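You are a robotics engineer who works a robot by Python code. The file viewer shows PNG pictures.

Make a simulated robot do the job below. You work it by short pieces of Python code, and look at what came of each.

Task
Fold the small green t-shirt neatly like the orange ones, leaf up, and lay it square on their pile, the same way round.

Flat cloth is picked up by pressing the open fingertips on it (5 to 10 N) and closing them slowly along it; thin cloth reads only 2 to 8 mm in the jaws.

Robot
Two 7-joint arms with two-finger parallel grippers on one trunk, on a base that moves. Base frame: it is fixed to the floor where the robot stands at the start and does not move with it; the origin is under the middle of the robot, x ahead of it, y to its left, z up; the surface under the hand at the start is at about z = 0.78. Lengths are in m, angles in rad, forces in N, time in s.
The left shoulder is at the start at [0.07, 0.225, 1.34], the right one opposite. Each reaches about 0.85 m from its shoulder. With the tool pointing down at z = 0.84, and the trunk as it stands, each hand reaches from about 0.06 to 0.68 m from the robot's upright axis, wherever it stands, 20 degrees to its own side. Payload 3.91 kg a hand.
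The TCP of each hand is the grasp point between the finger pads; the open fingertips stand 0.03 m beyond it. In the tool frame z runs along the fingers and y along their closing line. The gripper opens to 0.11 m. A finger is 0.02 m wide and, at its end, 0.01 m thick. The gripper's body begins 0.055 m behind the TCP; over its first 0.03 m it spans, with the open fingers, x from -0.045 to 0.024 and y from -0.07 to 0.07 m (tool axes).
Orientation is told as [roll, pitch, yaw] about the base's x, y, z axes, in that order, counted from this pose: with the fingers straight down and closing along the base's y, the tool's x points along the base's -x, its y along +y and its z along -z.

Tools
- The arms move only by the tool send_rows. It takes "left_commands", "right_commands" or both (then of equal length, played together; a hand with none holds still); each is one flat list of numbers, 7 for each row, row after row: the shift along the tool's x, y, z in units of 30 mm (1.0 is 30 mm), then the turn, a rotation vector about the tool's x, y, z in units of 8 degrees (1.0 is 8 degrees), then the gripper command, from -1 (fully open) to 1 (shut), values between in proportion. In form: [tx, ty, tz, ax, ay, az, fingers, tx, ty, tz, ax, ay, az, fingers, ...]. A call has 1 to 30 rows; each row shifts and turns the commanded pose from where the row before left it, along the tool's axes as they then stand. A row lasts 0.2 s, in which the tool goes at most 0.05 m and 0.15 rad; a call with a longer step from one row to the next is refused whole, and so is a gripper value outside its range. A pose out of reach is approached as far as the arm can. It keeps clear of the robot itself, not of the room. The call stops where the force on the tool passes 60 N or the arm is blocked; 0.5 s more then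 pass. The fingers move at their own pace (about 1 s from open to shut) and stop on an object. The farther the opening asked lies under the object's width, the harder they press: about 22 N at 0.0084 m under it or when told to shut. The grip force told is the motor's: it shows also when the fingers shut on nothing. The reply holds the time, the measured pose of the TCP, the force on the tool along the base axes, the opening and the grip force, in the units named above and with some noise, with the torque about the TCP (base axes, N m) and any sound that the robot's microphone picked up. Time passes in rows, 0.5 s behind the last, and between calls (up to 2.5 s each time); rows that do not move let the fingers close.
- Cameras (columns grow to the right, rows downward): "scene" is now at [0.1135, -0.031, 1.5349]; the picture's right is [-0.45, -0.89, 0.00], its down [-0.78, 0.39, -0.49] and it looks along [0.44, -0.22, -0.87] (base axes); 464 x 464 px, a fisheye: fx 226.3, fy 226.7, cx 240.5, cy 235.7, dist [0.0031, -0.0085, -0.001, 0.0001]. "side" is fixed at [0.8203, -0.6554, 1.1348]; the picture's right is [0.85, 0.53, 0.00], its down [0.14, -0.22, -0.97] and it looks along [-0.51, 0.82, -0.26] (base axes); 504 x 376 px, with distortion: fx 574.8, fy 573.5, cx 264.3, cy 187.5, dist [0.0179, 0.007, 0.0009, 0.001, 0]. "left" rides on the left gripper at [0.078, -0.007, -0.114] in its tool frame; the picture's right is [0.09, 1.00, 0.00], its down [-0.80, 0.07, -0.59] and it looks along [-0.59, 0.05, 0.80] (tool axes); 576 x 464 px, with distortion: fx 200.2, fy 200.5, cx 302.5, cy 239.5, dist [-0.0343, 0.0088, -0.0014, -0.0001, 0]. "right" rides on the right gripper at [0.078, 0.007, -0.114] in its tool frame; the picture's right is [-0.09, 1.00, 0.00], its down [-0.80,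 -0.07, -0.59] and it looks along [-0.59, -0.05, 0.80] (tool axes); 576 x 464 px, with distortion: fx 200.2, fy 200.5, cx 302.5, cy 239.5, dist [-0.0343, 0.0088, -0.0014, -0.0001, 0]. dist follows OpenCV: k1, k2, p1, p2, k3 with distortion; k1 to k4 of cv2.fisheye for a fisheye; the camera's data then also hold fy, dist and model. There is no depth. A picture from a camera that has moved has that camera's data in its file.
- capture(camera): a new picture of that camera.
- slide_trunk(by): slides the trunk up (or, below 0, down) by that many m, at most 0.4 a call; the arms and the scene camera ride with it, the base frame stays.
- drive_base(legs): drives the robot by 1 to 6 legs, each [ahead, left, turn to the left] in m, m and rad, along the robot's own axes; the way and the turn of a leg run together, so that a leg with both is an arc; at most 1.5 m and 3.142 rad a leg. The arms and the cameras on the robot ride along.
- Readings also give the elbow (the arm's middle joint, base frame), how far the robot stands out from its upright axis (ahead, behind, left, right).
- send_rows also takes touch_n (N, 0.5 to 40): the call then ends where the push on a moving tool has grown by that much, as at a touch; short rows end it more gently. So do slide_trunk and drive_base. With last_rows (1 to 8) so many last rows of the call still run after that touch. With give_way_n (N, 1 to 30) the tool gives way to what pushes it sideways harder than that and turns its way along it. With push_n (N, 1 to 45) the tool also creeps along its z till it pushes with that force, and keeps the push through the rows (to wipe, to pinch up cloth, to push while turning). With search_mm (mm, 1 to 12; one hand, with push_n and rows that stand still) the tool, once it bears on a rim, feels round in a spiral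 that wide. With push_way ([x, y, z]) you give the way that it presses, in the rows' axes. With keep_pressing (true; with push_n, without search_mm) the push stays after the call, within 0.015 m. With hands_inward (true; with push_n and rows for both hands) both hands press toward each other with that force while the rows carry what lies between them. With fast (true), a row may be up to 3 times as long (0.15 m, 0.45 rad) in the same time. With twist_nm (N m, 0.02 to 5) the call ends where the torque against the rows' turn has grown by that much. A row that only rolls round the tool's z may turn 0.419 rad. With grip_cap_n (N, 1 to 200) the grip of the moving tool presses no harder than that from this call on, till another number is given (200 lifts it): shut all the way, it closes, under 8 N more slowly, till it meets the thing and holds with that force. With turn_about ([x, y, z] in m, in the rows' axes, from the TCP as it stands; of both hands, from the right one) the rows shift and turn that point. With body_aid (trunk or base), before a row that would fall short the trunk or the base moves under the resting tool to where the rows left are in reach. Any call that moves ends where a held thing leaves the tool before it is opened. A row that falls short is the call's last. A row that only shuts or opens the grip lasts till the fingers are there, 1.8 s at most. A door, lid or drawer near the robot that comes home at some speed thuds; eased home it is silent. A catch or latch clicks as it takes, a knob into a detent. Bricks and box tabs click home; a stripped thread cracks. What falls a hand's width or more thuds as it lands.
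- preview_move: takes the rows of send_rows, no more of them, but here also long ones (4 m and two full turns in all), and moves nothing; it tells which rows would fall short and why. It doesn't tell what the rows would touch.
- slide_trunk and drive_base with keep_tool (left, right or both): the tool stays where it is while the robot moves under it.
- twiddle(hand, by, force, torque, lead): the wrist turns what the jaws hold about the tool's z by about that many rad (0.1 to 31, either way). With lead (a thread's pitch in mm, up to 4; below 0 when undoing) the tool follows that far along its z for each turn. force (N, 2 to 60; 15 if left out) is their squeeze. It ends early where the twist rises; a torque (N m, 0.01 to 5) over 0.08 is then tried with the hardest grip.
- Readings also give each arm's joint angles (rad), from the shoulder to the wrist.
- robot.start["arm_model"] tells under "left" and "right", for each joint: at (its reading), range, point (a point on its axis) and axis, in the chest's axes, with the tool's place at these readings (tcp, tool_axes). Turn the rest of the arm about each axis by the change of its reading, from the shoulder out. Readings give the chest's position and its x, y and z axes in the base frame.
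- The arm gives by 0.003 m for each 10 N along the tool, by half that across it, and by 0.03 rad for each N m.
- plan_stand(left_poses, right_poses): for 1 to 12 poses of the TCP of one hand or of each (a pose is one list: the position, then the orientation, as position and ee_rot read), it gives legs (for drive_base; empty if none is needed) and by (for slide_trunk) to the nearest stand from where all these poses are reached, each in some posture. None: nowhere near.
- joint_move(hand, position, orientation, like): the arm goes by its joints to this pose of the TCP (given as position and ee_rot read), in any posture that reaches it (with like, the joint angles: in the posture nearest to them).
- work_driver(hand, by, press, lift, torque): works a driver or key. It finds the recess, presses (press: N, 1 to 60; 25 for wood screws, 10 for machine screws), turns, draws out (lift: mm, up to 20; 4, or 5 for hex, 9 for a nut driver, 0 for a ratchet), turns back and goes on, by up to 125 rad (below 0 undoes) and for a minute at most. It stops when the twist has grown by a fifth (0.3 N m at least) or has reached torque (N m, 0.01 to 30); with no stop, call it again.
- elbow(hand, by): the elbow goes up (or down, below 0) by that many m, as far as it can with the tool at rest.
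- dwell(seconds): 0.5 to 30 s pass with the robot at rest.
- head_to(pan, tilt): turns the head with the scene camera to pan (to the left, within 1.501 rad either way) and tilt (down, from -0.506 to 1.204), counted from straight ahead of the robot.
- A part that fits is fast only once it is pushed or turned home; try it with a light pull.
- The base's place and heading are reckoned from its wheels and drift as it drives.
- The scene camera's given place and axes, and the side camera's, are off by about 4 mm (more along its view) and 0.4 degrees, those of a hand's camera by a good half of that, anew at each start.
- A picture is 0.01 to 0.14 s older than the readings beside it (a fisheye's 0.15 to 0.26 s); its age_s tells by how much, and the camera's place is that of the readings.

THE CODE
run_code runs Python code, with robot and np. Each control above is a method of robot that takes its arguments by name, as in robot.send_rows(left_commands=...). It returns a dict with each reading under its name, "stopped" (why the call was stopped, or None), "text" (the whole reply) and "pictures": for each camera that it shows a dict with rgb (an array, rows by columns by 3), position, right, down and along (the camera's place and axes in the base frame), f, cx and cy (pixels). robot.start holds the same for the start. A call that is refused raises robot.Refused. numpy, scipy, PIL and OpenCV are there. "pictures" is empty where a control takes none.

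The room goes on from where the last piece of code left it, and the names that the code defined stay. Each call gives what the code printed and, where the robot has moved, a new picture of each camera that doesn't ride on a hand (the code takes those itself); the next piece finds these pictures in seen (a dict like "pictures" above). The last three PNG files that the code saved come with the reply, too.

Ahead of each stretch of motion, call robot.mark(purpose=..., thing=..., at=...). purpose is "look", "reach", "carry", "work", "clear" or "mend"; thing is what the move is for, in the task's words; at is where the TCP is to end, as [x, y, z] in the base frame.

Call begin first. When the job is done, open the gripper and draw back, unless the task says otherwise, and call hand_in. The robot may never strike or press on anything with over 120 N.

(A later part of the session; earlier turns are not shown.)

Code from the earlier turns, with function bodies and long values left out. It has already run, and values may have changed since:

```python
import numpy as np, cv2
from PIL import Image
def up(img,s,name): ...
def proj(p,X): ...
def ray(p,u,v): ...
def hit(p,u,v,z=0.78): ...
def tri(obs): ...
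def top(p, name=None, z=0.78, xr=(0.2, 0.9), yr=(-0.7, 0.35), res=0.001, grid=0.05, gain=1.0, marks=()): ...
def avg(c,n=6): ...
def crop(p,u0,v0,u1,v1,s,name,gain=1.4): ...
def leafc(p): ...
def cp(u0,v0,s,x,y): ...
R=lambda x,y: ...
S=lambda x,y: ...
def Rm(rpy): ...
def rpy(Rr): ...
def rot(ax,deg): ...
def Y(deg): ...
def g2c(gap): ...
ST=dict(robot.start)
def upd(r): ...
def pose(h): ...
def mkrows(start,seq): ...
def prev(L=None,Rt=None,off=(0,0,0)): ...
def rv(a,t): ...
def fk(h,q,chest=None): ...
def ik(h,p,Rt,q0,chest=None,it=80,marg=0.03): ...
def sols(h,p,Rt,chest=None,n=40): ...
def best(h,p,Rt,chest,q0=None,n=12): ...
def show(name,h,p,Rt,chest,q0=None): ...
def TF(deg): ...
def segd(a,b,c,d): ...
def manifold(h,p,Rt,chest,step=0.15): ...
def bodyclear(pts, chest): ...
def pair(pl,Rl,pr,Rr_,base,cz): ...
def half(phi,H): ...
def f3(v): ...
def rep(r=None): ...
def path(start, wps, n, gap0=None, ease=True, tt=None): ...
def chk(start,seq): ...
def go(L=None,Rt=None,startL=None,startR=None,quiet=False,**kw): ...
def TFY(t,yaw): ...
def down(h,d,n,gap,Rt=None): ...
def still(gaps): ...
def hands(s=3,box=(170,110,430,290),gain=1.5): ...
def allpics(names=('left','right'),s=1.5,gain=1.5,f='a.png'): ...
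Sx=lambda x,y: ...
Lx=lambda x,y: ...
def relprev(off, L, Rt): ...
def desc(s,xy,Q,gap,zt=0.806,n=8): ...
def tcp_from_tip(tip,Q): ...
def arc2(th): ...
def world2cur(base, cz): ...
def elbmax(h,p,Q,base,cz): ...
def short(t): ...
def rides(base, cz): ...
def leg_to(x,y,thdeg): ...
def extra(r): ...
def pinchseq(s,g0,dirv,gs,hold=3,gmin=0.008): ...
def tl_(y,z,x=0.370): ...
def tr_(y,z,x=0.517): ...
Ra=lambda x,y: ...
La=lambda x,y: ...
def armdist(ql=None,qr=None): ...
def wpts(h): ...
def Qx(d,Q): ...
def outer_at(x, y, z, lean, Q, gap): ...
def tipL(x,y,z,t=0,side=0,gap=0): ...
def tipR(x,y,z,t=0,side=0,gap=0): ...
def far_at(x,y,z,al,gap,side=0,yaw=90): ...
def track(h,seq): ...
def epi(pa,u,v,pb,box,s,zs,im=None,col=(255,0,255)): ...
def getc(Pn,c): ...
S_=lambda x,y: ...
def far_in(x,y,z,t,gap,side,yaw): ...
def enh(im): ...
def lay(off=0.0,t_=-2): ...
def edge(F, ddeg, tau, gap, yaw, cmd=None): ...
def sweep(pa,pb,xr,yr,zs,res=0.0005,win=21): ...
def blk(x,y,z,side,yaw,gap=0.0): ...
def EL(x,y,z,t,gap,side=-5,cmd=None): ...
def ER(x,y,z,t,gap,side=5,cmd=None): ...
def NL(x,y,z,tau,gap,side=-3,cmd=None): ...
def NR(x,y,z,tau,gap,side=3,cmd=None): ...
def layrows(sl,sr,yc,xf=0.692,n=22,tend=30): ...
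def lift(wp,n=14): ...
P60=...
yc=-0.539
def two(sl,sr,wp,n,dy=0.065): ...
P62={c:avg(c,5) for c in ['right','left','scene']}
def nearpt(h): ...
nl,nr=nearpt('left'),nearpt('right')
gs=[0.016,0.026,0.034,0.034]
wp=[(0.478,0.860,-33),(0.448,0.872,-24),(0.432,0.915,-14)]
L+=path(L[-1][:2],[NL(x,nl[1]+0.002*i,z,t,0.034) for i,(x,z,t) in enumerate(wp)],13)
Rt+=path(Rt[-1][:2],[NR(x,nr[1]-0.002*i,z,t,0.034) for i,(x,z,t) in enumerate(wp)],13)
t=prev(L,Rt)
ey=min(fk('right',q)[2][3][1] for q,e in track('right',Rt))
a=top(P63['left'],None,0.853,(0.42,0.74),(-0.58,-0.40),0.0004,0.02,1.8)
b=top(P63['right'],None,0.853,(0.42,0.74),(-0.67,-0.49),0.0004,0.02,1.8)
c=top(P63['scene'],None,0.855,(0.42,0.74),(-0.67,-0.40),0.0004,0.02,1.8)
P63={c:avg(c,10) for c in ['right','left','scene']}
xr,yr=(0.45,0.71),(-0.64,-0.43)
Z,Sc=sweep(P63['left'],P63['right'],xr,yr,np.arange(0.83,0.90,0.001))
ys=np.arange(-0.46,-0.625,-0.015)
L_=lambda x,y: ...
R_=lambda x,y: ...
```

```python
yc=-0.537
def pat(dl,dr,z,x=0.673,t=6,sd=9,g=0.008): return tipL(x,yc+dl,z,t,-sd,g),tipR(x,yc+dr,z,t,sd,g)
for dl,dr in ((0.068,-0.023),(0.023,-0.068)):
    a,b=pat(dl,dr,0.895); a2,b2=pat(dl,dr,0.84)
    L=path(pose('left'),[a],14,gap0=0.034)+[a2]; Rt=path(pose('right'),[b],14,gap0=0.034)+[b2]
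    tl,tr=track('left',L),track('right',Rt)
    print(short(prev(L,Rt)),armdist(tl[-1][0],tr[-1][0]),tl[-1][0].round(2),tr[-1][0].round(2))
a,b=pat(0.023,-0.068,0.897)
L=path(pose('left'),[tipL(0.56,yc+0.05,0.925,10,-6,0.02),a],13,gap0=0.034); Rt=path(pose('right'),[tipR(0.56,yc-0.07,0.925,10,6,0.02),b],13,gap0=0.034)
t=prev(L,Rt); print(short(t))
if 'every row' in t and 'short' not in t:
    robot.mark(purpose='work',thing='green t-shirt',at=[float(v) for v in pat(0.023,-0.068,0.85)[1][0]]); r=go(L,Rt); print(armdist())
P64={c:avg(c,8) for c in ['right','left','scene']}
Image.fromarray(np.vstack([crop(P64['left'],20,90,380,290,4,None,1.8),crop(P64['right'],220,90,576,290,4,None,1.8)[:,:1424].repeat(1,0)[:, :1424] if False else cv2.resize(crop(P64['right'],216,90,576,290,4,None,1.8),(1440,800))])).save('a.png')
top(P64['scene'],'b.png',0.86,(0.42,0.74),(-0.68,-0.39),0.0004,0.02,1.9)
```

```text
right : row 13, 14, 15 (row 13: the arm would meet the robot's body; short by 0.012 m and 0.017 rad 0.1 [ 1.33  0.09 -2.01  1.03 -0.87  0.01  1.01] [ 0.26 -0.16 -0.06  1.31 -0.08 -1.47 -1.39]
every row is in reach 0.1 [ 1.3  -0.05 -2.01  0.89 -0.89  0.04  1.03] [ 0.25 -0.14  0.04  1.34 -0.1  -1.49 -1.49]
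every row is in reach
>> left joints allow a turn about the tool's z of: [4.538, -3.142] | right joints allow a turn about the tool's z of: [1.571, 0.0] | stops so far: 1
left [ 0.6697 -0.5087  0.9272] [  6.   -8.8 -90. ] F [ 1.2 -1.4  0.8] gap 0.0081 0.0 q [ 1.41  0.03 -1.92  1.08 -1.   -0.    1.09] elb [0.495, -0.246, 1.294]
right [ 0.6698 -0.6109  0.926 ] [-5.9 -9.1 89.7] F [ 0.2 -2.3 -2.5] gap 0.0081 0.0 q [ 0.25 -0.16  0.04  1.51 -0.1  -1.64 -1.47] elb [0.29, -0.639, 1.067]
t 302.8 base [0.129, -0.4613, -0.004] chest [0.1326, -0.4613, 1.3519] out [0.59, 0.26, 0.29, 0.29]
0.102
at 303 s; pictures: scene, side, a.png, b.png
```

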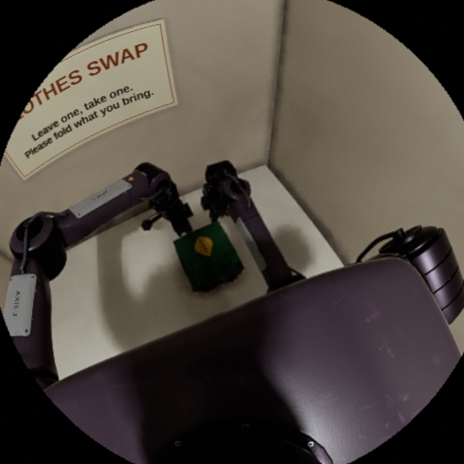

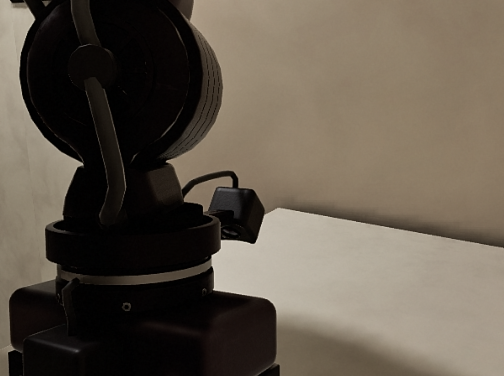

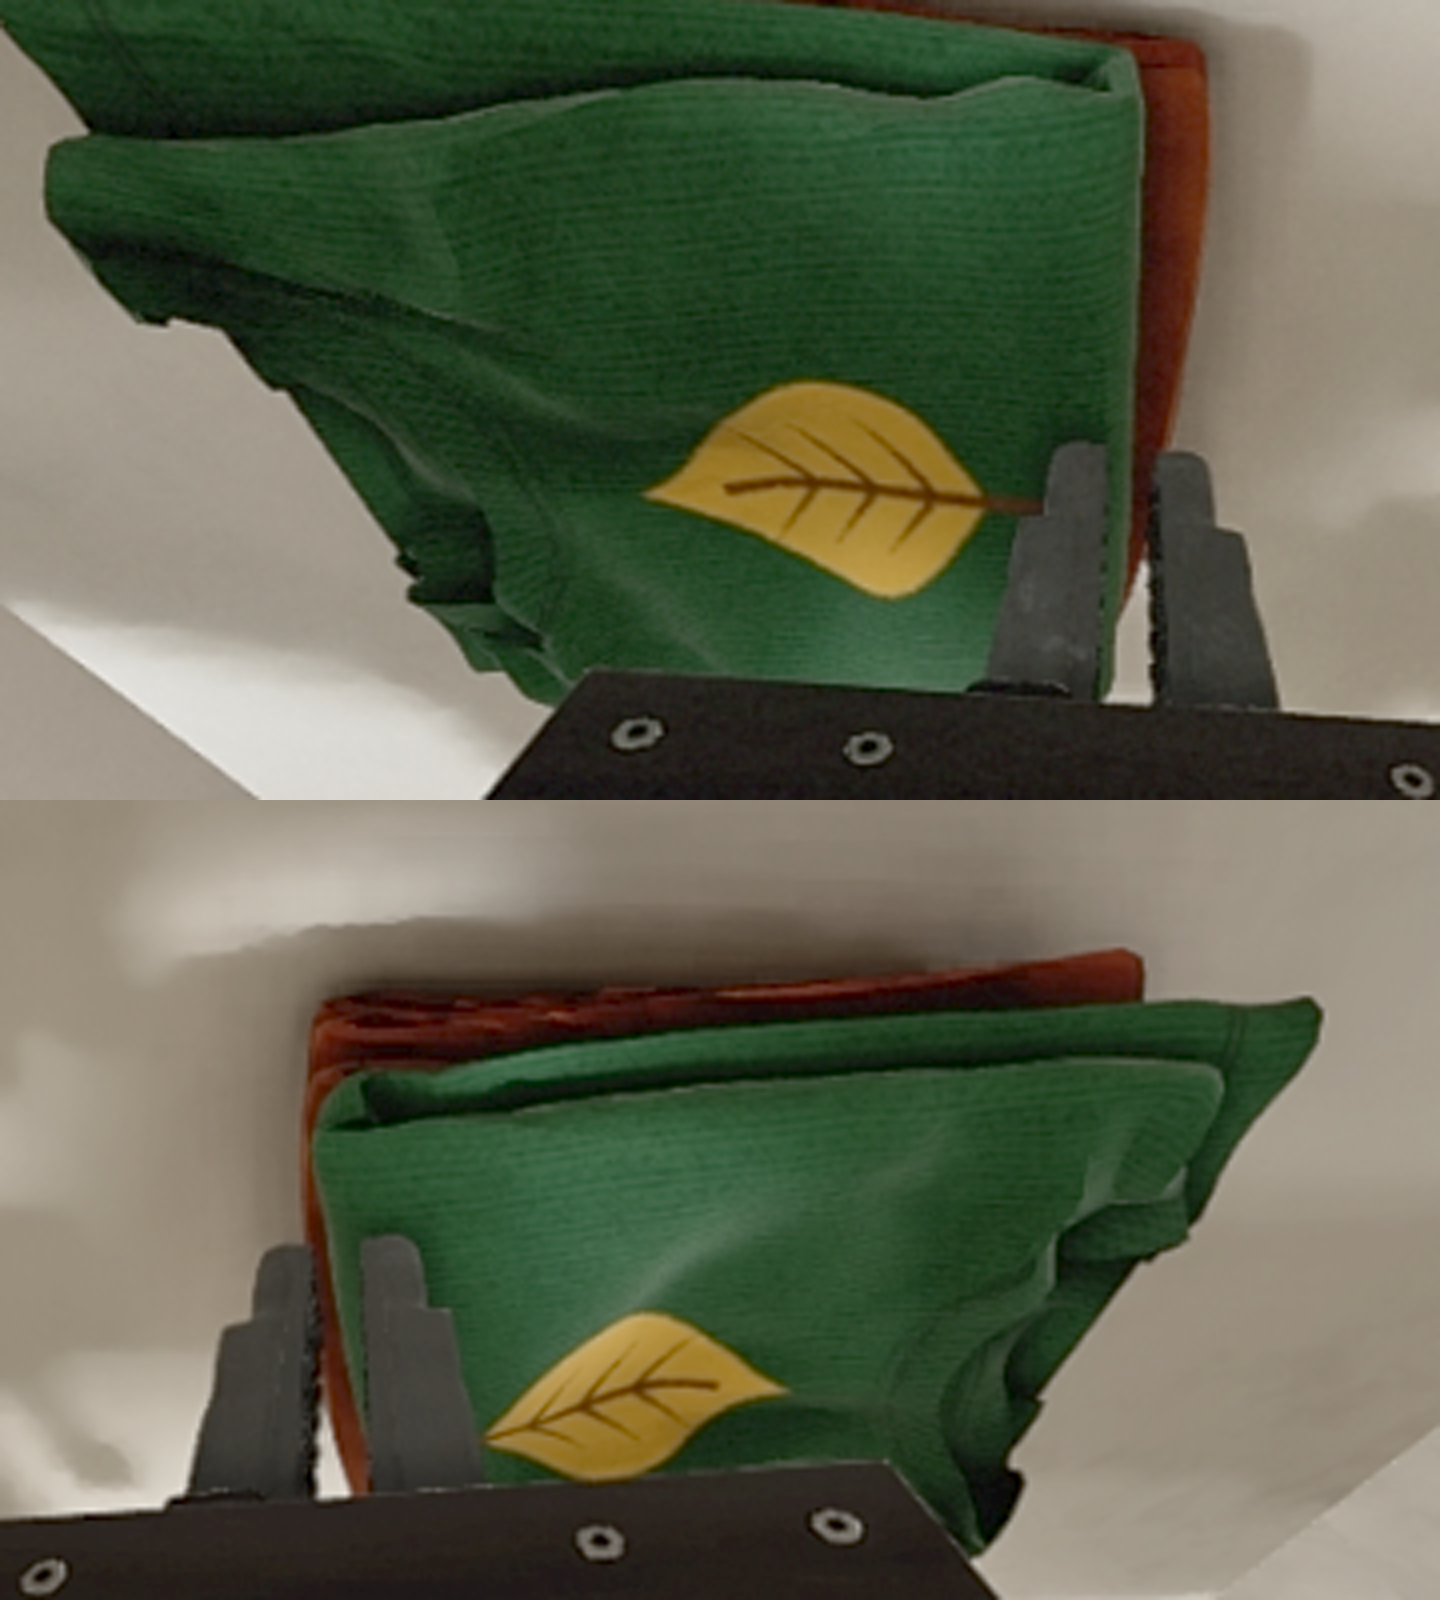

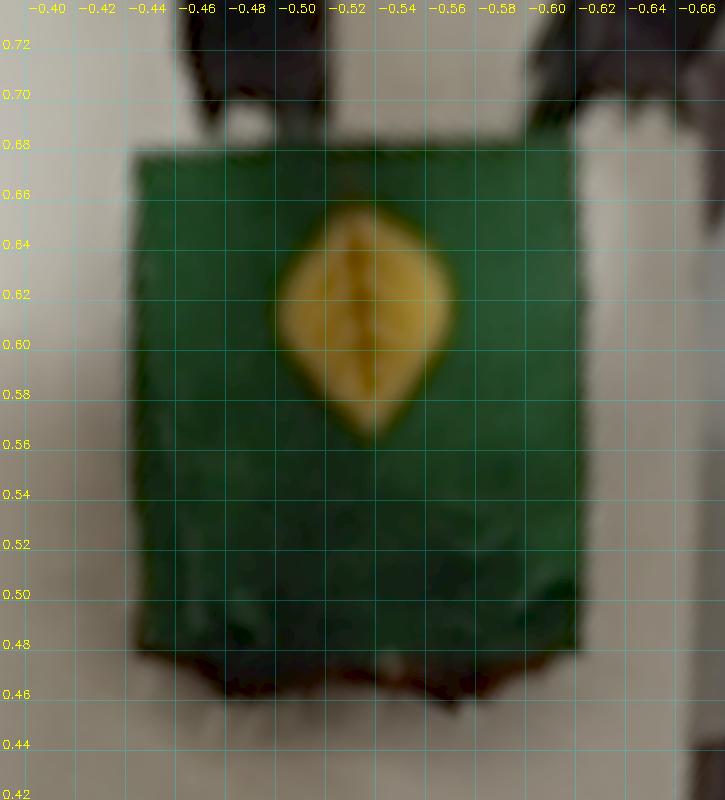

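```python
def dopat(dl,dr,x=0.666,pre=None):
    a0,b0=pat(dl,dr,0.884,x); a,b=pat(dl,dr,0.841,x); a2,b2=pat(dl,dr,0.888,x)
    L=path(pose('left'),[a0,a],9,ease=False); Rt=path(pose('right'),[b0,b],9,ease=False)
    t=prev(L,Rt); print(short(t))
    if not('every row' in t and 'short' not in t): return None
    return go(L,Rt,touch_n=6)
r=dopat(0.023,-0.068)
P65={c:avg(c,4) for c in ['right','left']}
Image.fromarray(np.vstack([crop(P65['left'],120,90,380,290,4,None,1.8),crop(P65['right'],220,90,480,290,4,None,1.8)])).save('a.png')
```

```text
every row is in reach
>> left joints allow a turn about the tool's z of: [4.538, -3.316] | right joints allow a turn about the tool's z of: [0.349, -4.189] | stops so far: 1 | stopped in row 9 (left hand): the force on the tool changed by as much as was asked; the commanded pose now lies on the row's line, as far along as the tool got
STOPPED stopped in row 9 (left hand): the force on the tool changed by as much as was asked; the commanded pose now lies on the row's line, as far along as the tool got
left [ 0.663  -0.5098  0.8853] [  6.3  -9.  -90. ] F [1.  0.5 4.8] gap 0.0081 0.1 q [ 1.34  0.   -1.98  1.01 -0.91 -0.01  1.07] elb [0.49, -0.256, 1.272]
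right [ 0.6638 -0.6096  0.8847] [-5.8 -9.1 90.2] F [-0.2 -0.5  1.4] gap 0.0081 0.0 q [ 0.22 -0.15  0.04  1.43 -0.12 -1.54 -1.47] elb [0.283, -0.642, 1.064]
t 305.5 base [0.129, -0.4613, -0.004] chest [0.1318, -0.4613, 1.3509] out [0.58, 0.26, 0.29, 0.29]
at 306 s; pictures: scene, side, a.png
```

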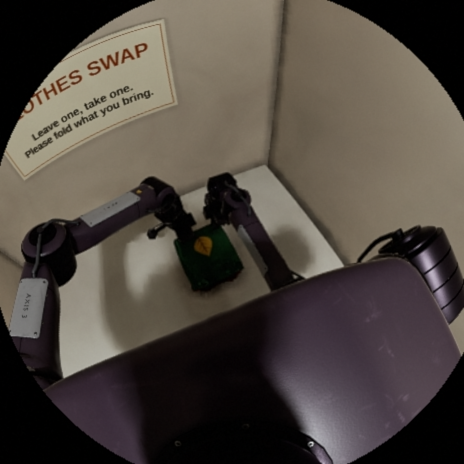

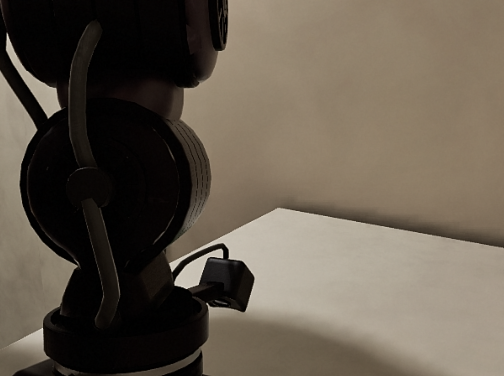

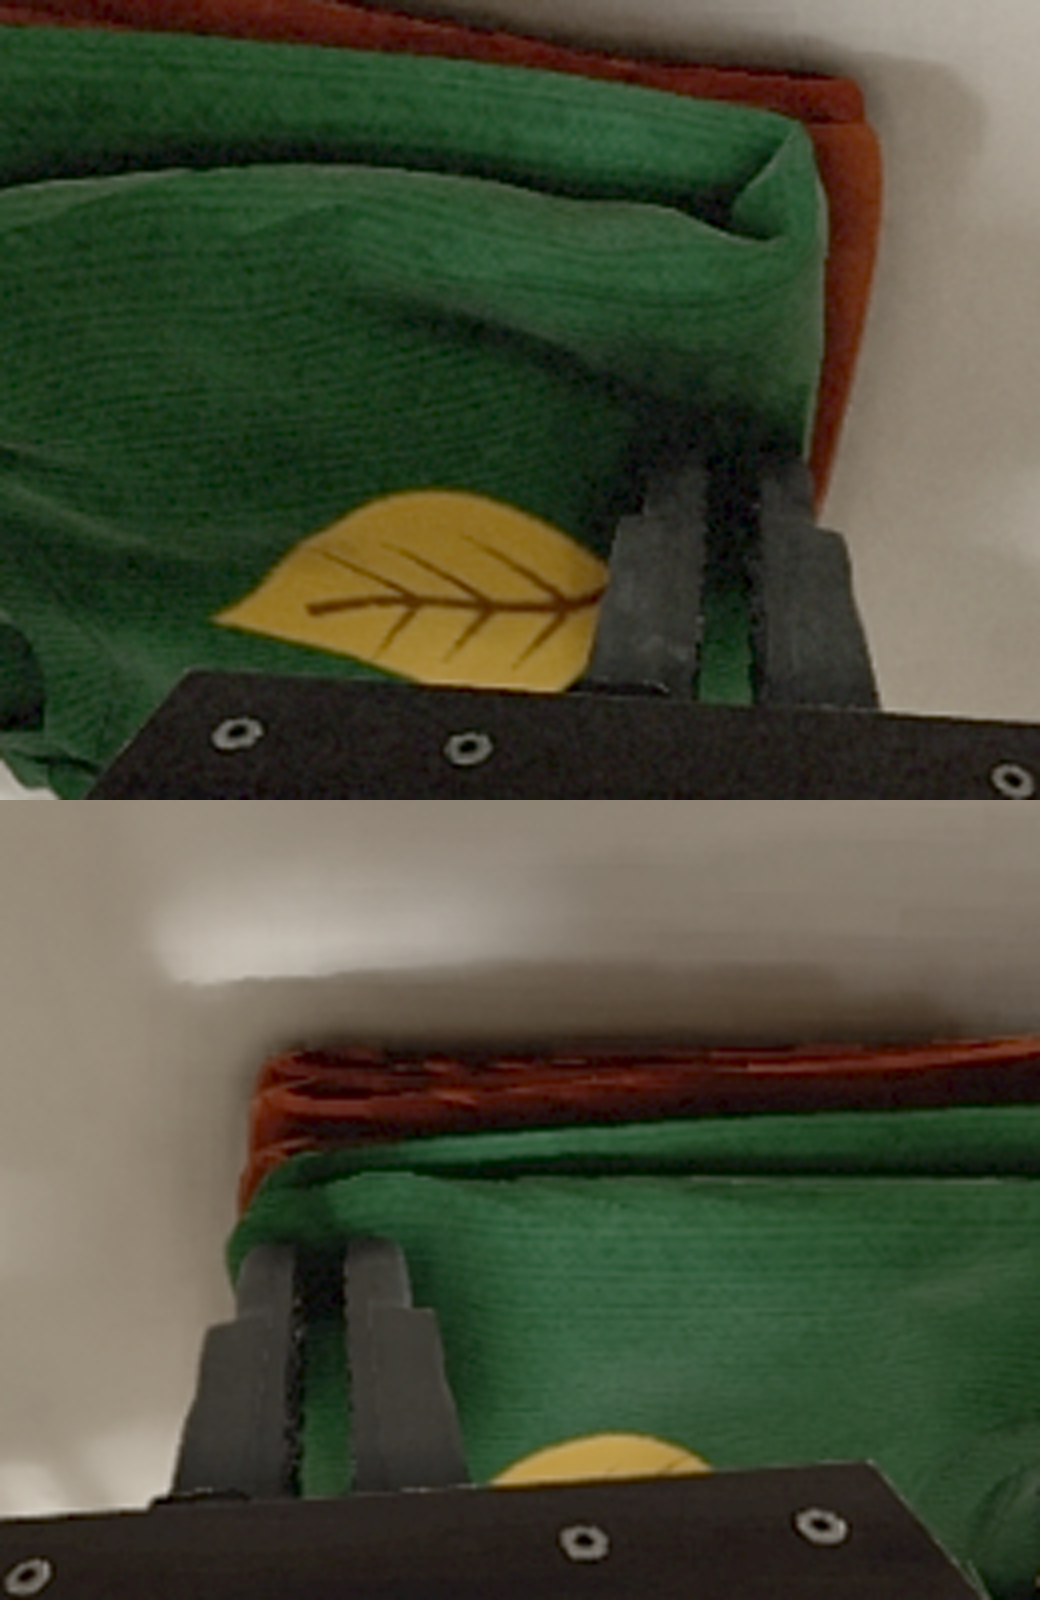

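```python
a,b=pat(0.023,-0.068,0.880,0.666); a1,b1=pat(0.046,-0.048,0.892,0.666); a2,b2=pat(0.068,-0.028,0.882,0.666); a3,b3=pat(0.068,-0.028,0.8535,0.666)
L=path(pose('left'),[a,a1,a2,a3],14); Rt=path(pose('right'),[b,b1,b2,b3],14)
L+=[L[-1]]*3; Rt+=[Rt[-1]]*3
a4,b4=pat(0.068,-0.030,0.897,0.666)
L+=path(L[-1][:2],[a4],5); Rt+=path(Rt[-1][:2],[b4],5)
t=prev(L,Rt); print(short(t))
if 'every row' in t and 'short' not in t: r=go(L,Rt)
P66={c:avg(c,8) for c in ['right','left','scene']}
Image.fromarray(np.vstack([crop(P66['left'],20,90,380,290,4,None,1.8),crop(P66['right'],216,90,576,290,4,None,1.8)])).save('a.png')
top(P66['scene'],'b.png',0.86,(0.42,0.74),(-0.68,-0.39),0.0004,0.02,1.9)
```

```text
every row is in reach
>> left joints allow a turn about the tool's z of: [4.538, -3.142] | right joints allow a turn about the tool's z of: [0.0, -2.793] | stops so far: 1
left [ 0.663  -0.4638  0.9258] [  5.8  -8.8 -90. ] F [ 1.2 -1.   0.9] gap 0.0081 0.1 q [ 1.41  0.19 -1.9   1.23 -1.   -0.05  1.06] elb [0.493, -0.199, 1.295]
right [ 0.6622 -0.5718  0.9259] [-6.3 -8.8 89.8] F [ 1.9  1.1 -1.9] gap 0.0081 0.1 q [ 0.37 -0.17  0.16  1.34 -1.25 -1.63 -0.41] elb [0.325, -0.638, 1.081]
t 311.5 base [0.129, -0.4613, -0.004] chest [0.1326, -0.4611, 1.3515] out [0.58, 0.26, 0.34, 0.29]
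at 312 s; pictures: scene, side, a.png, b.png
```

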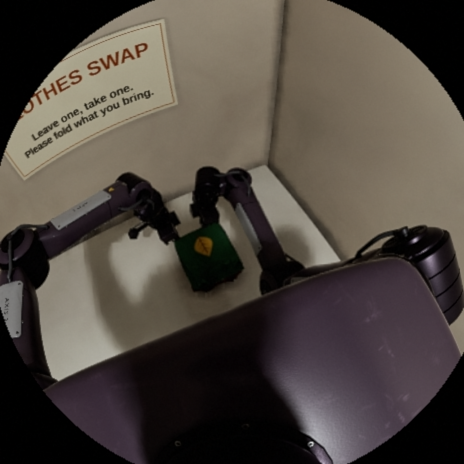

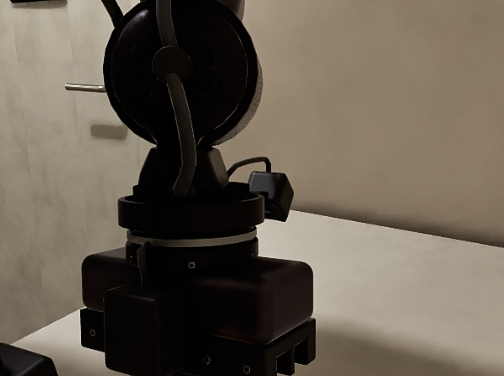

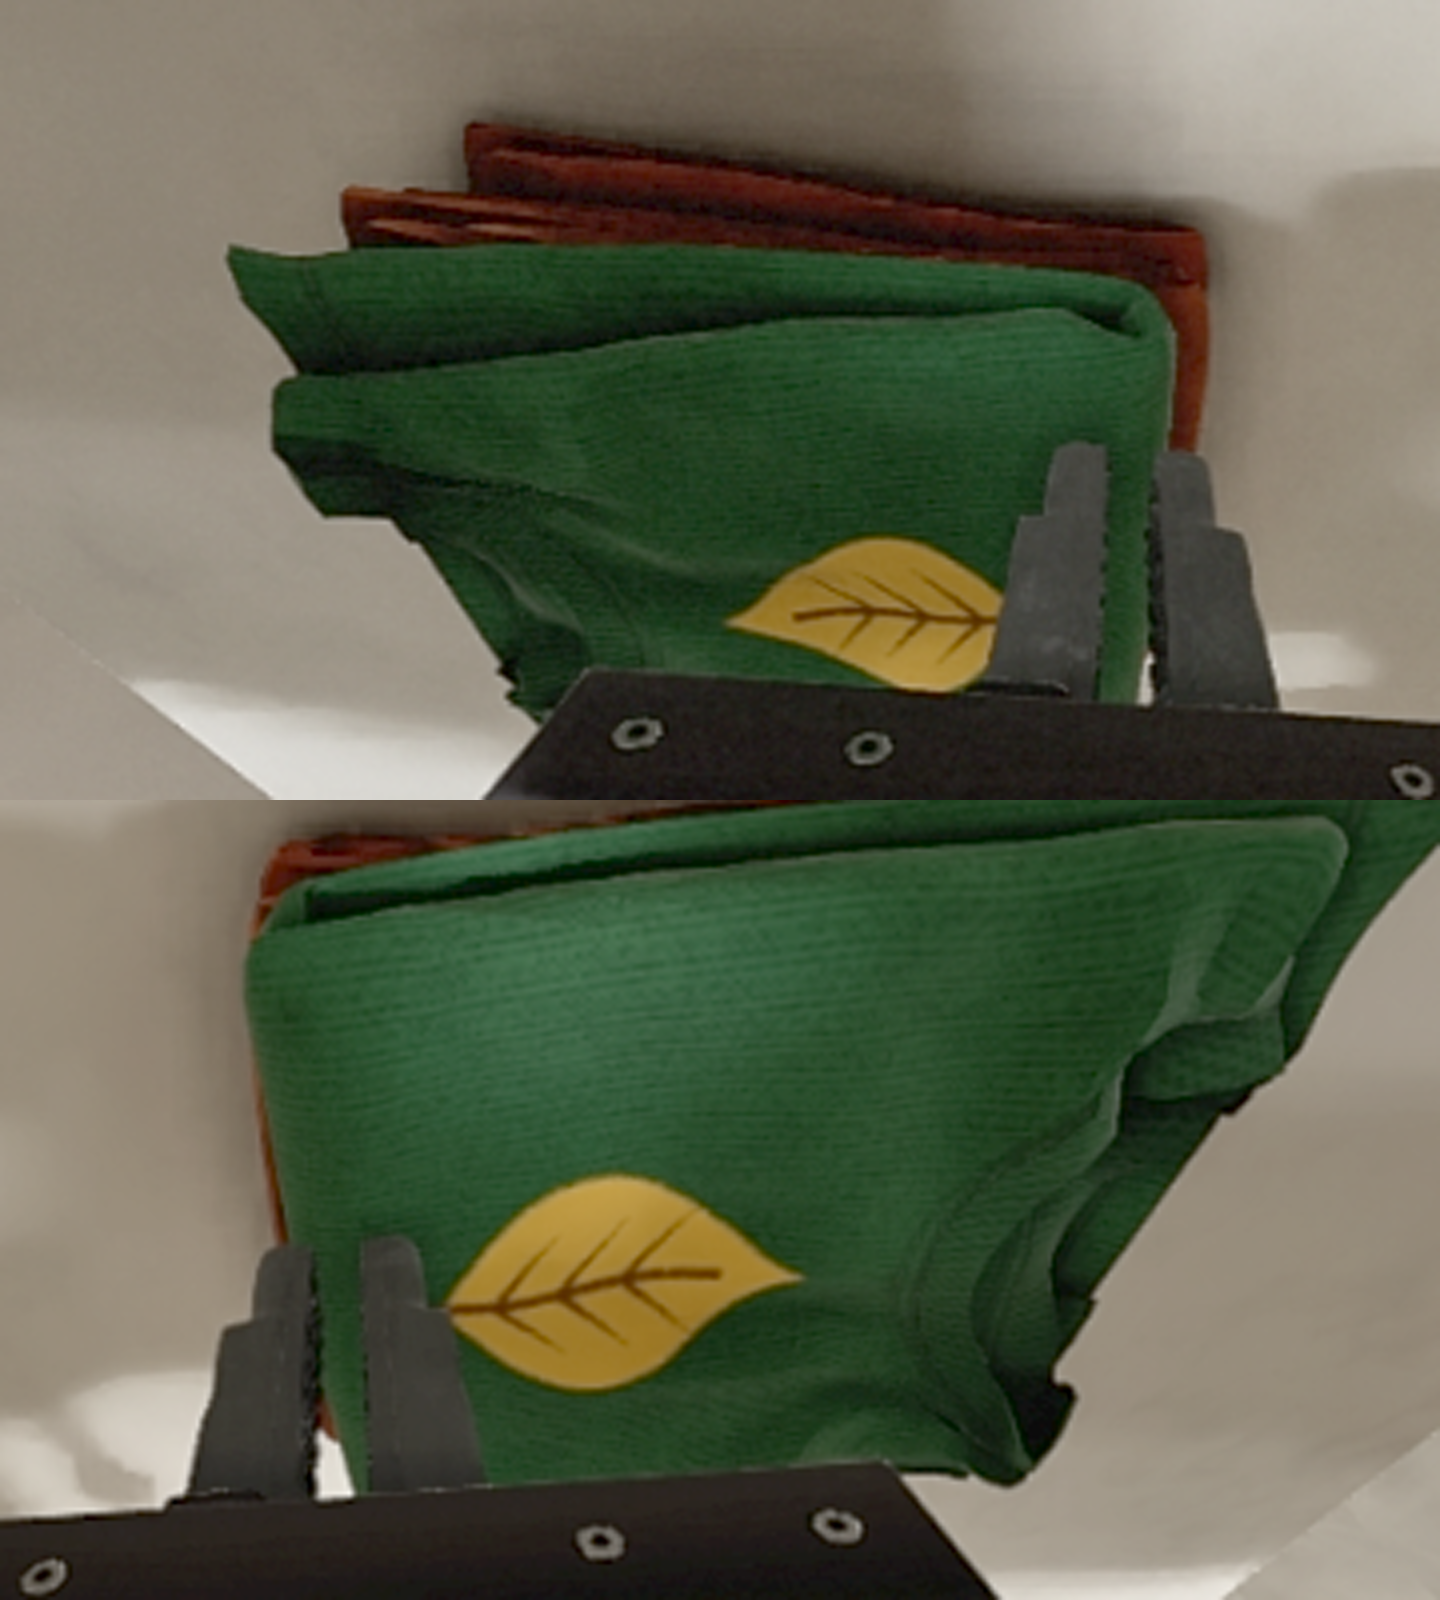

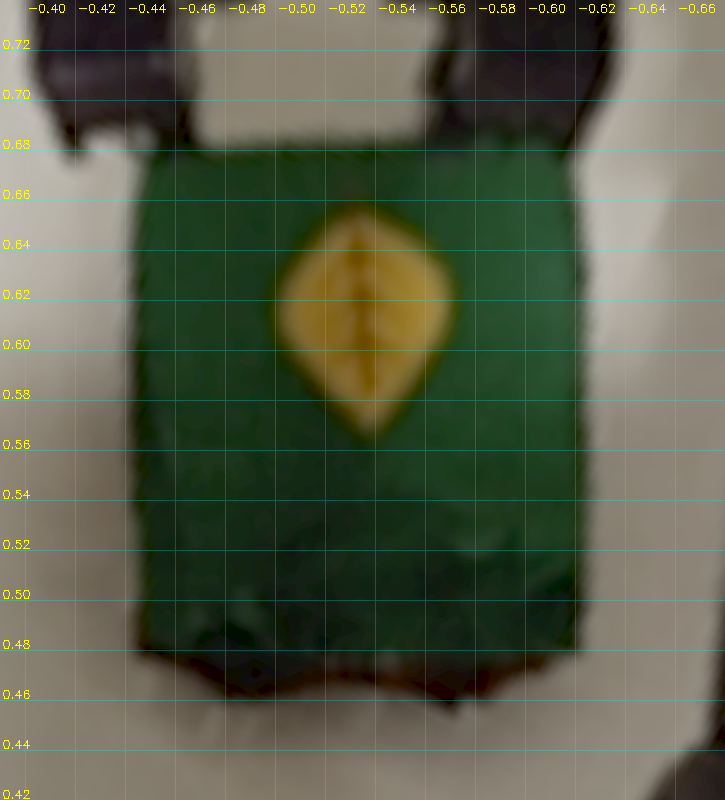

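```python
L_=lambda x,y:(P66['left'],)+cp(20,90,4,x,y)
R_=lambda x,y:(P66['right'],)+cp(216,90,4,x,y-800)
for n,o in dict(tip=[L_(724,624),R_(805,1277)],v0=[L_(795,617),R_(720,1274)],v1=[L_(873,613),R_(628,1279)],v2=[L_(925,617),R_(563,1296)],v3=[L_(975,621),R_(502,1309)]).items():
    X,e=tri(o); print(n,X.round(3),e)
# near-edge points against the pictures taken at the collar end (that end has not moved since)
A=lambda x,y:(P63['left'],)+cp(280,120,4,x,y); B=lambda x,y:(P63['right'],)+cp(40,120,4,x,y-680)
R64=lambda x,y:(P64['right'],)+cp(216,90,4,x,y-800)
for n,o in dict(hemL=[L_(229,248),A(161,152)],shL=[L_(277,385),A(177,253)],hemR=[R64(1315,1000),B(980,818)],shR=[R64(1218,1072),B(888,865)],colR=[R64(1188,1240),B(976,1010)]).items():
    X,e=tri(o); print(n,X.round(3),e)
xr,yr=(0.45,0.71),(-0.64,-0.43); ys=np.arange(-0.46,-0.625,-0.015)
for pa,pb in ((P66['left'],P66['right']),):
    Z,Sc=sweep(pa,pb,xr,yr,np.arange(0.84,0.90,0.001))
    print('    ',' '.join('%5.2f'%y for y in ys))
    for x in np.arange(0.68,0.46,-0.015):
        i=int((xr[1]-x)/0.0005); print('%.3f'%x,' '.join(('%5d'%round((Z[i,j]-0.843)*1000) if Sc[i,j]>0.5 else '    .') for j in [int((yr[1]-y)/0.0005) for y in ys]))
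a=top(P66['left'],None,0.863,(0.44,0.72),(-0.56,-0.41),0.0003,0.02,1.9)
b=top(P66['right'],None,0.863,(0.44,0.72),(-0.66,-0.46),0.0003,0.02,1.9)
Image.fromarray(np.hstack([a,b])).save('a.png')
```

```text
tip [ 0.562 -0.542  0.866] [array([ 0.3, -0.1]), array([0.4, 0.1])]
v0 [ 0.581 -0.542  0.863] [array([ 0.2, -0.1]), array([0.3, 0.1])]
v1 [ 0.602 -0.54   0.863] [array([ 0.1, -0. ]), array([0.1, 0. ])]
v2 [ 0.617 -0.538  0.866] [array([ 0.4, -0. ]), array([0.4, 0. ])]
v3 [ 0.632 -0.537  0.869] [array([ 0.7, -0. ]), array([0.8, 0. ])]
hemL [ 0.482 -0.45   0.848] [array([-0.3, -0.6]), array([0. , 0.5])]
shL [ 0.486 -0.472  0.862] [array([-0.5, -1.2]), array([0.1, 0.9])]
hemR [ 0.481 -0.63   0.847] [array([ 0.2, -0.4]), array([0. , 0.3])]
shR [ 0.503 -0.623  0.861] [array([ 0.1, -0.2]), array([0. , 0.2])]
colR [ 0.486 -0.583  0.861] [array([-0.3,  0.9]), array([ 0.1, -0.7])]
     -0.46 -0.48 -0.49 -0.51 -0.52 -0.54 -0.55 -0.57 -0.58 -0.60 -0.61
0.680     .     .     .     .    44     0     .     .     .     .     .
0.665     .     .     .     .     .     .    34     .     .     .     .
0.650     .     .    24     .     .     .     .     .     .     .     .
0.635     .     .     .    47    26    25    40     .     .     .     .
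0.620    15     .     .    24    24    24    23    25    25     .     .
0.605    14     .    44    25    23    20    37    23    23     .     .
0.590    14     .     .    24     .    19    36    20    46     .     .
0.575    15     .     .     .     .    19    21     0     .     .     .
0.560    16     .     .     .     .    51    23     .     .     .     .
0.545    17     .    25    17     .     .     .     .     .     .     .
0.530    17    17     .    21    18    32     .     .     .     .     .
0.515     .    19    53     .    29     .    50     .    33    22     .
0.500     .     .     .     .     .    11    26    18     .     .     .
0.485     .    32    34     .    12     7    23    13    27    13     .
0.470     .     .    26     .     .     8    -1     9     .    -1     .
at 312 s; pictures: a.png
```

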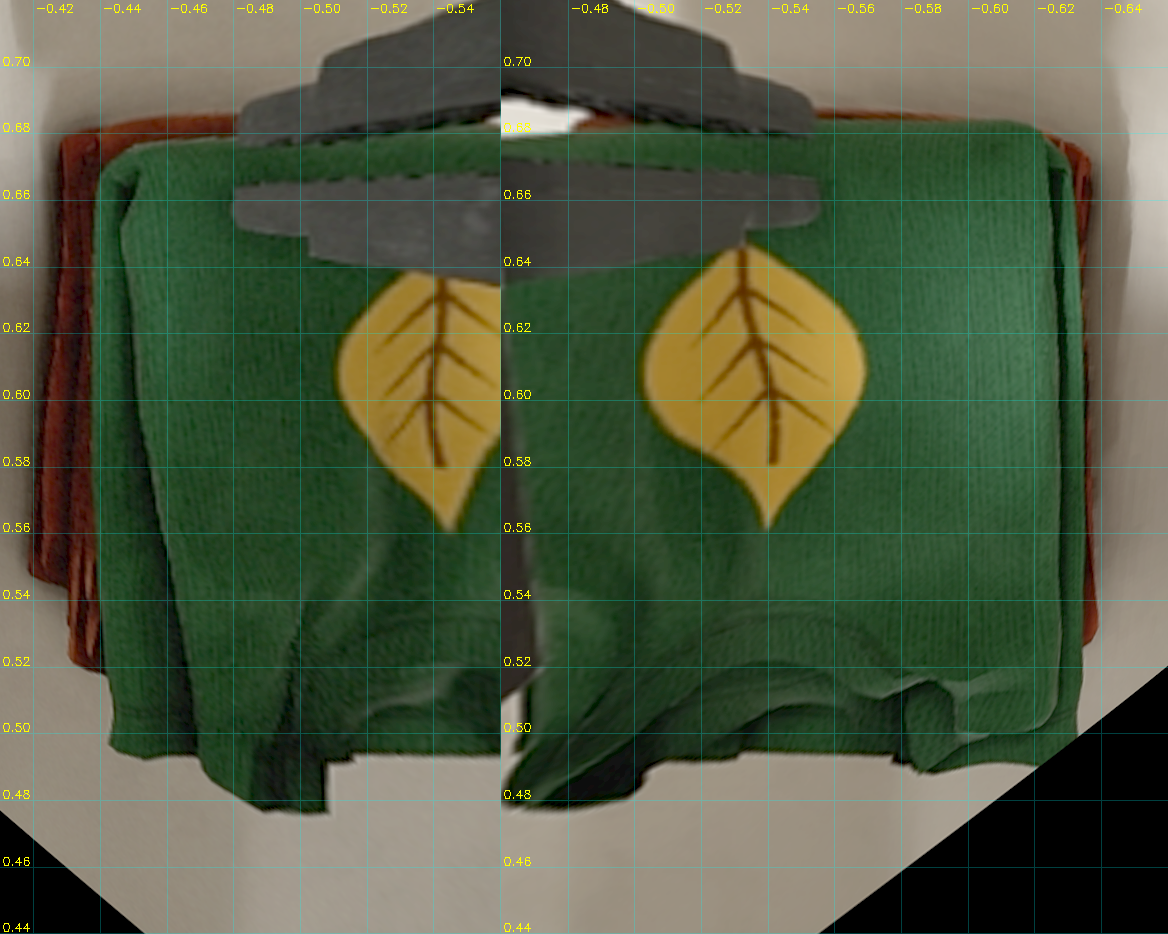

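```python
L=path(pose('left'),[tipL(0.63,-0.42,0.94,10,-6,0.05),tipL(0.52,-0.30,0.98,15,-2,0.11)],13,gap0=0.008)
Rt=path(pose('right'),[tipR(0.63,-0.61,0.935,12,6,0.05),tipR(0.51,-0.70,0.98,17,2,0.11)],13,gap0=0.008)
t=prev(L,Rt); ey=min(fk('right',q)[2][3][1] for q,e in track('right',Rt)); print(short(t),ey)
if 'every row' in t and 'short' not in t and ey>-0.87:
    robot.mark(purpose='clear',thing='green t-shirt',at=[float(v) for v in Rt[-1][0]]); r=go(L,Rt)
P67={c:avg(c,8) for c in ['right','left','scene']}
crop(P67['scene'],150,195,280,315,8,'a.png',1.8)
a=top(P67['scene'],None,0.855,(0.43,0.74),(-0.66,-0.41),0.0004,0.02,1.8); b=top(P60['scene'],None,0.838,(0.43,0.74),(-0.66,-0.41),0.0004,0.02,1.8)
Image.fromarray(np.hstack([a,b])).save('b.png')
Image.fromarray(np.hstack([crop(P67['left'],200,140,500,330,2.5,None,1.6),crop(P67['right'],100,140,400,330,2.5,None,1.6)])).save('c.png')
```

```text
right : row 2, 3, 4, 5, 6, 7, 8, 9, 10, 11, 12, 13 (row 2: the arm would meet the robot's body; short by 0.012 m and 0.017 rad -0.6334126695600663
at 312 s; pictures: scene, side, a.png, b.png, c.png
```

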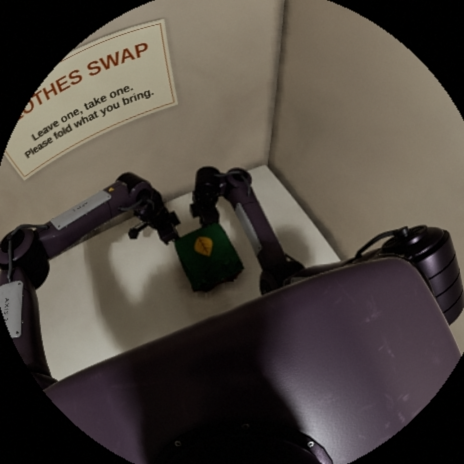

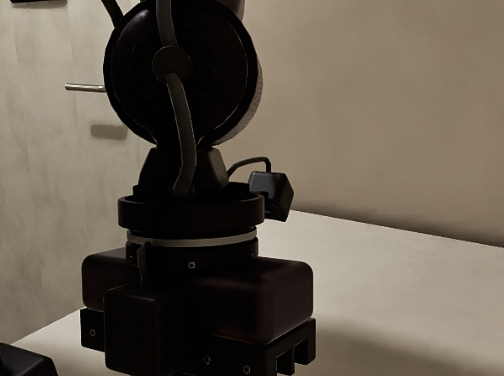

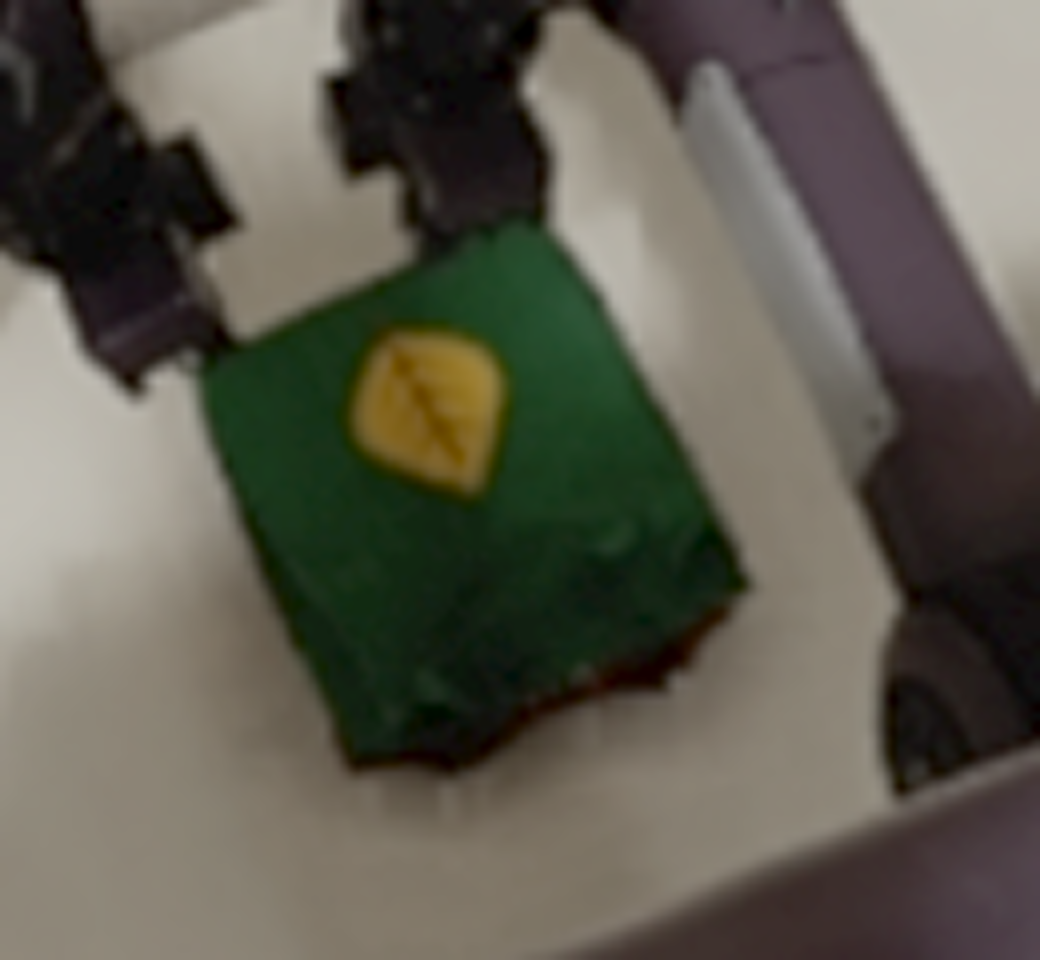

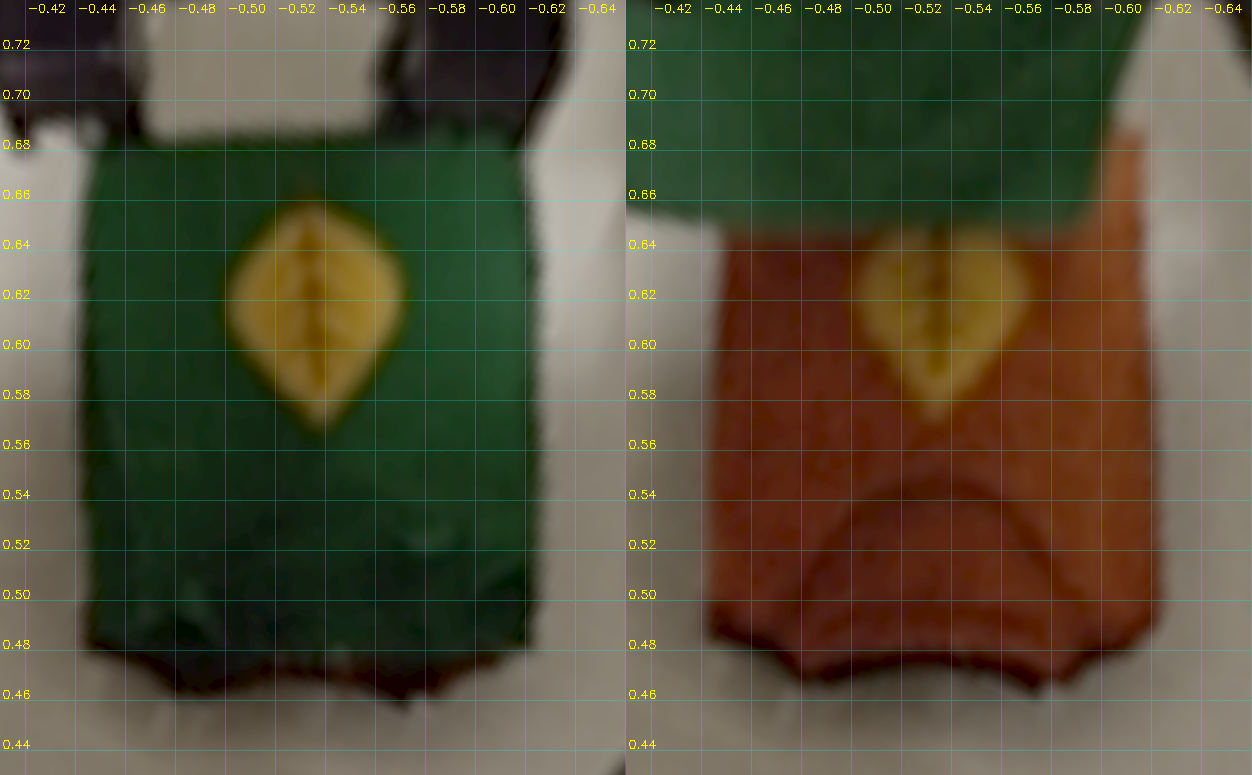

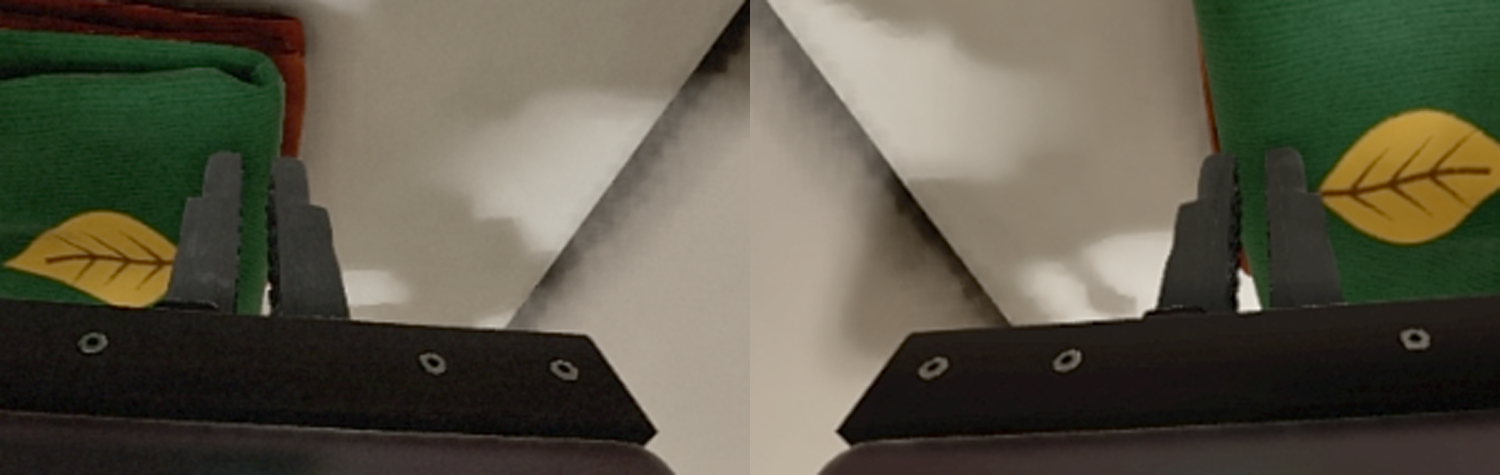

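```python
import inspect
print(pose('left')); print(pose('right'))
print(ST.keys() if hasattr(ST,'keys') else ST)
```

```text
(array([ 0.663 , -0.4638,  0.9258]), array([[ 2.01262816e-04,  9.94906964e-01,  1.00797286e-01],
       [ 9.88165396e-01,  1.52636310e-02, -1.52630833e-01],
       [-1.53392011e-01,  9.96351090e-02, -9.83129562e-01]]))
(array([ 0.6622, -0.5718,  0.9259]), array([[-0.00375139, -0.99388501,  0.11035632],
       [-0.9881583 ,  0.02061237,  0.15204707],
       [-0.15339201, -0.10847912, -0.98219304]]))
dict_keys(['stopped', 'text', 'time_s', 'left_position', 'left_ee_rot', 'left_ft_force', 'left_moment', 'left_finger_gap', 'left_finger_force', 'left_joint angles', 'left_elbow', 'right_position', 'right_ee_rot', 'right_ft_force', 'right_moment', 'right_finger_gap', 'right_finger_force', 'right_joint angles', 'right_elbow', 'trunk travel left (down, up)', 'robot x, y, heading', 'stands out', 'chest position', 'chest axes', 'head pan, tilt', 'pictures', 'arm_model', "left joints allow a turn about the tool's z of", "right joints allow a turn about the tool's z of", 'stopped in row 7 (right hand)', 'left_mean force', 'right_mean force', 'the left forearm leant on something, up to 34 N', 'stops so far', 'stopped in row 8 (left hand)', 'cut short', 'the left upper arm leant on something, up to 6 N', 'stopped in row 10 (right hand)', 'stopped in row 6 (right hand)', 'right hand out of reach, approached as far as the arm can', 'stopped in row 8 (right hand)', 'stopped in row 9 (left hand)'])
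at 312 s; pictures: none, as the robot has not moved
```

```python
print(ST['text'])
Lw=[tipL(0.645,-0.43,0.935,12,-6,0.05),tipL(0.55,-0.31,0.985,20,-2,0.11)]
cands={
 'a':[tipR(0.665,-0.62,0.915,14,8,0.04),tipR(0.64,-0.70,0.95,24,5,0.08),tipR(0.58,-0.76,0.985,28,2,0.11)],
 'b':[tipR(0.67,-0.61,0.925,16,8,0.04),tipR(0.63,-0.74,0.985,28,4,0.11)],
 'c':[tipR(0.67,-0.61,0.925,16,12,0.04),tipR(0.60,-0.74,0.985,30,12,0.11)],
 'd':[tipR(0.68,-0.60,0.93,18,9,0.04),tipR(0.66,-0.72,1.0,32,6,0.11)],
 'e':[tipR(0.665,-0.62,0.92,12,4,0.04),tipR(0.58,-0.75,0.98,22,-4,0.11)],
}
for k,w in cands.items():
    Rt=path(pose('right'),w,12,gap0=0.008); L=path(pose('left'),Lw,12,gap0=0.008)
    t=prev(L,Rt)
    tr=track('right',Rt)
    print(k,short(t)[:300]); print('   q end',np.round(tr[-1][0],2),'min j2',round(min(q[1] for q,e in tr),2),'max j2',round(max(q[1] for q,e in tr),2))
```

```text
time_s: 311.5
left_position: [0.663, -0.4638, 0.9258]
left_ee_rot: [0.101, -0.154, -1.571]
left_ft_force: [1.2, -1.0, 0.9]
left_moment: [0.2, 0.29, -0.08]
left_finger_gap: 0.0081
left_finger_force: 0.1
left_joint angles: [1.407, 0.188, -1.899, 1.227, -0.997, -0.051, 1.061]
left_elbow: [0.493, -0.199, 1.295]
right_position: [0.6622, -0.5718, 0.9259]
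right_ee_rot: [-0.11, -0.154, 1.567]
right_ft_force: [1.9, 1.1, -1.9]
right_moment: [-0.04, 0.05, -0.08]
right_finger_gap: 0.0081
right_finger_force: 0.1
right_joint angles: [0.372, -0.171, 0.159, 1.339, -1.25, -1.627, -0.414]
right_elbow: [0.325, -0.638, 1.081]
left joints allow a turn about the tool's z of: [4.538, -3.142]
right joints allow a turn about the tool's z of: [0.0, -2.793]
trunk travel left (down, up): [-0.845, 0.095]
robot x, y, heading: [0.129, -0.4613, -0.004]
stands out: [0.58, 0.26, 0.34, 0.29]
chest position: [0.1326, -0.4611, 1.3515]
chest axes: [[1.0, -0.0034, -0.0026], [0.0034, 1.0, 0.0001], [0.0026, -0.0001, 1.0]]
head pan, tilt: [-0.463, 1.051]
stops so far: 1
a every row is in reach
   q end [-0.1  -0.37  0.47  2.21 -0.27 -1.54 -1.88] min j2 -0.37 max j2 -0.11
b every row is in reach
   q end [ 0.26 -0.36  0.75  1.94 -1.44 -1.63 -0.91] min j2 -0.36 max j2 -0.1
c right : row 6, 7, 8, 9, 10, 11, 12 (row 6: the arm would meet the robot's body; short by 0.02 m and 0.035 rad
   q end [ 0.02 -0.37  0.34  2.12  0.73 -1.61 -2.67] min j2 -0.37 max j2 -0.16
d right : row 11 (row 11: the arm would meet the robot's body; short by 0.013 m and 0.017 rad
   q end [ 0.24 -0.23  0.58  1.9  -1.44 -1.5  -0.71] min j2 -0.23 max j2 -0.05
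e every row is in reach
   q end [ 0.12 -0.37  0.65  2.08 -1.37 -1.74 -0.97] min j2 -0.37 max j2 -0.15
at 312 s; pictures: scene, side
```

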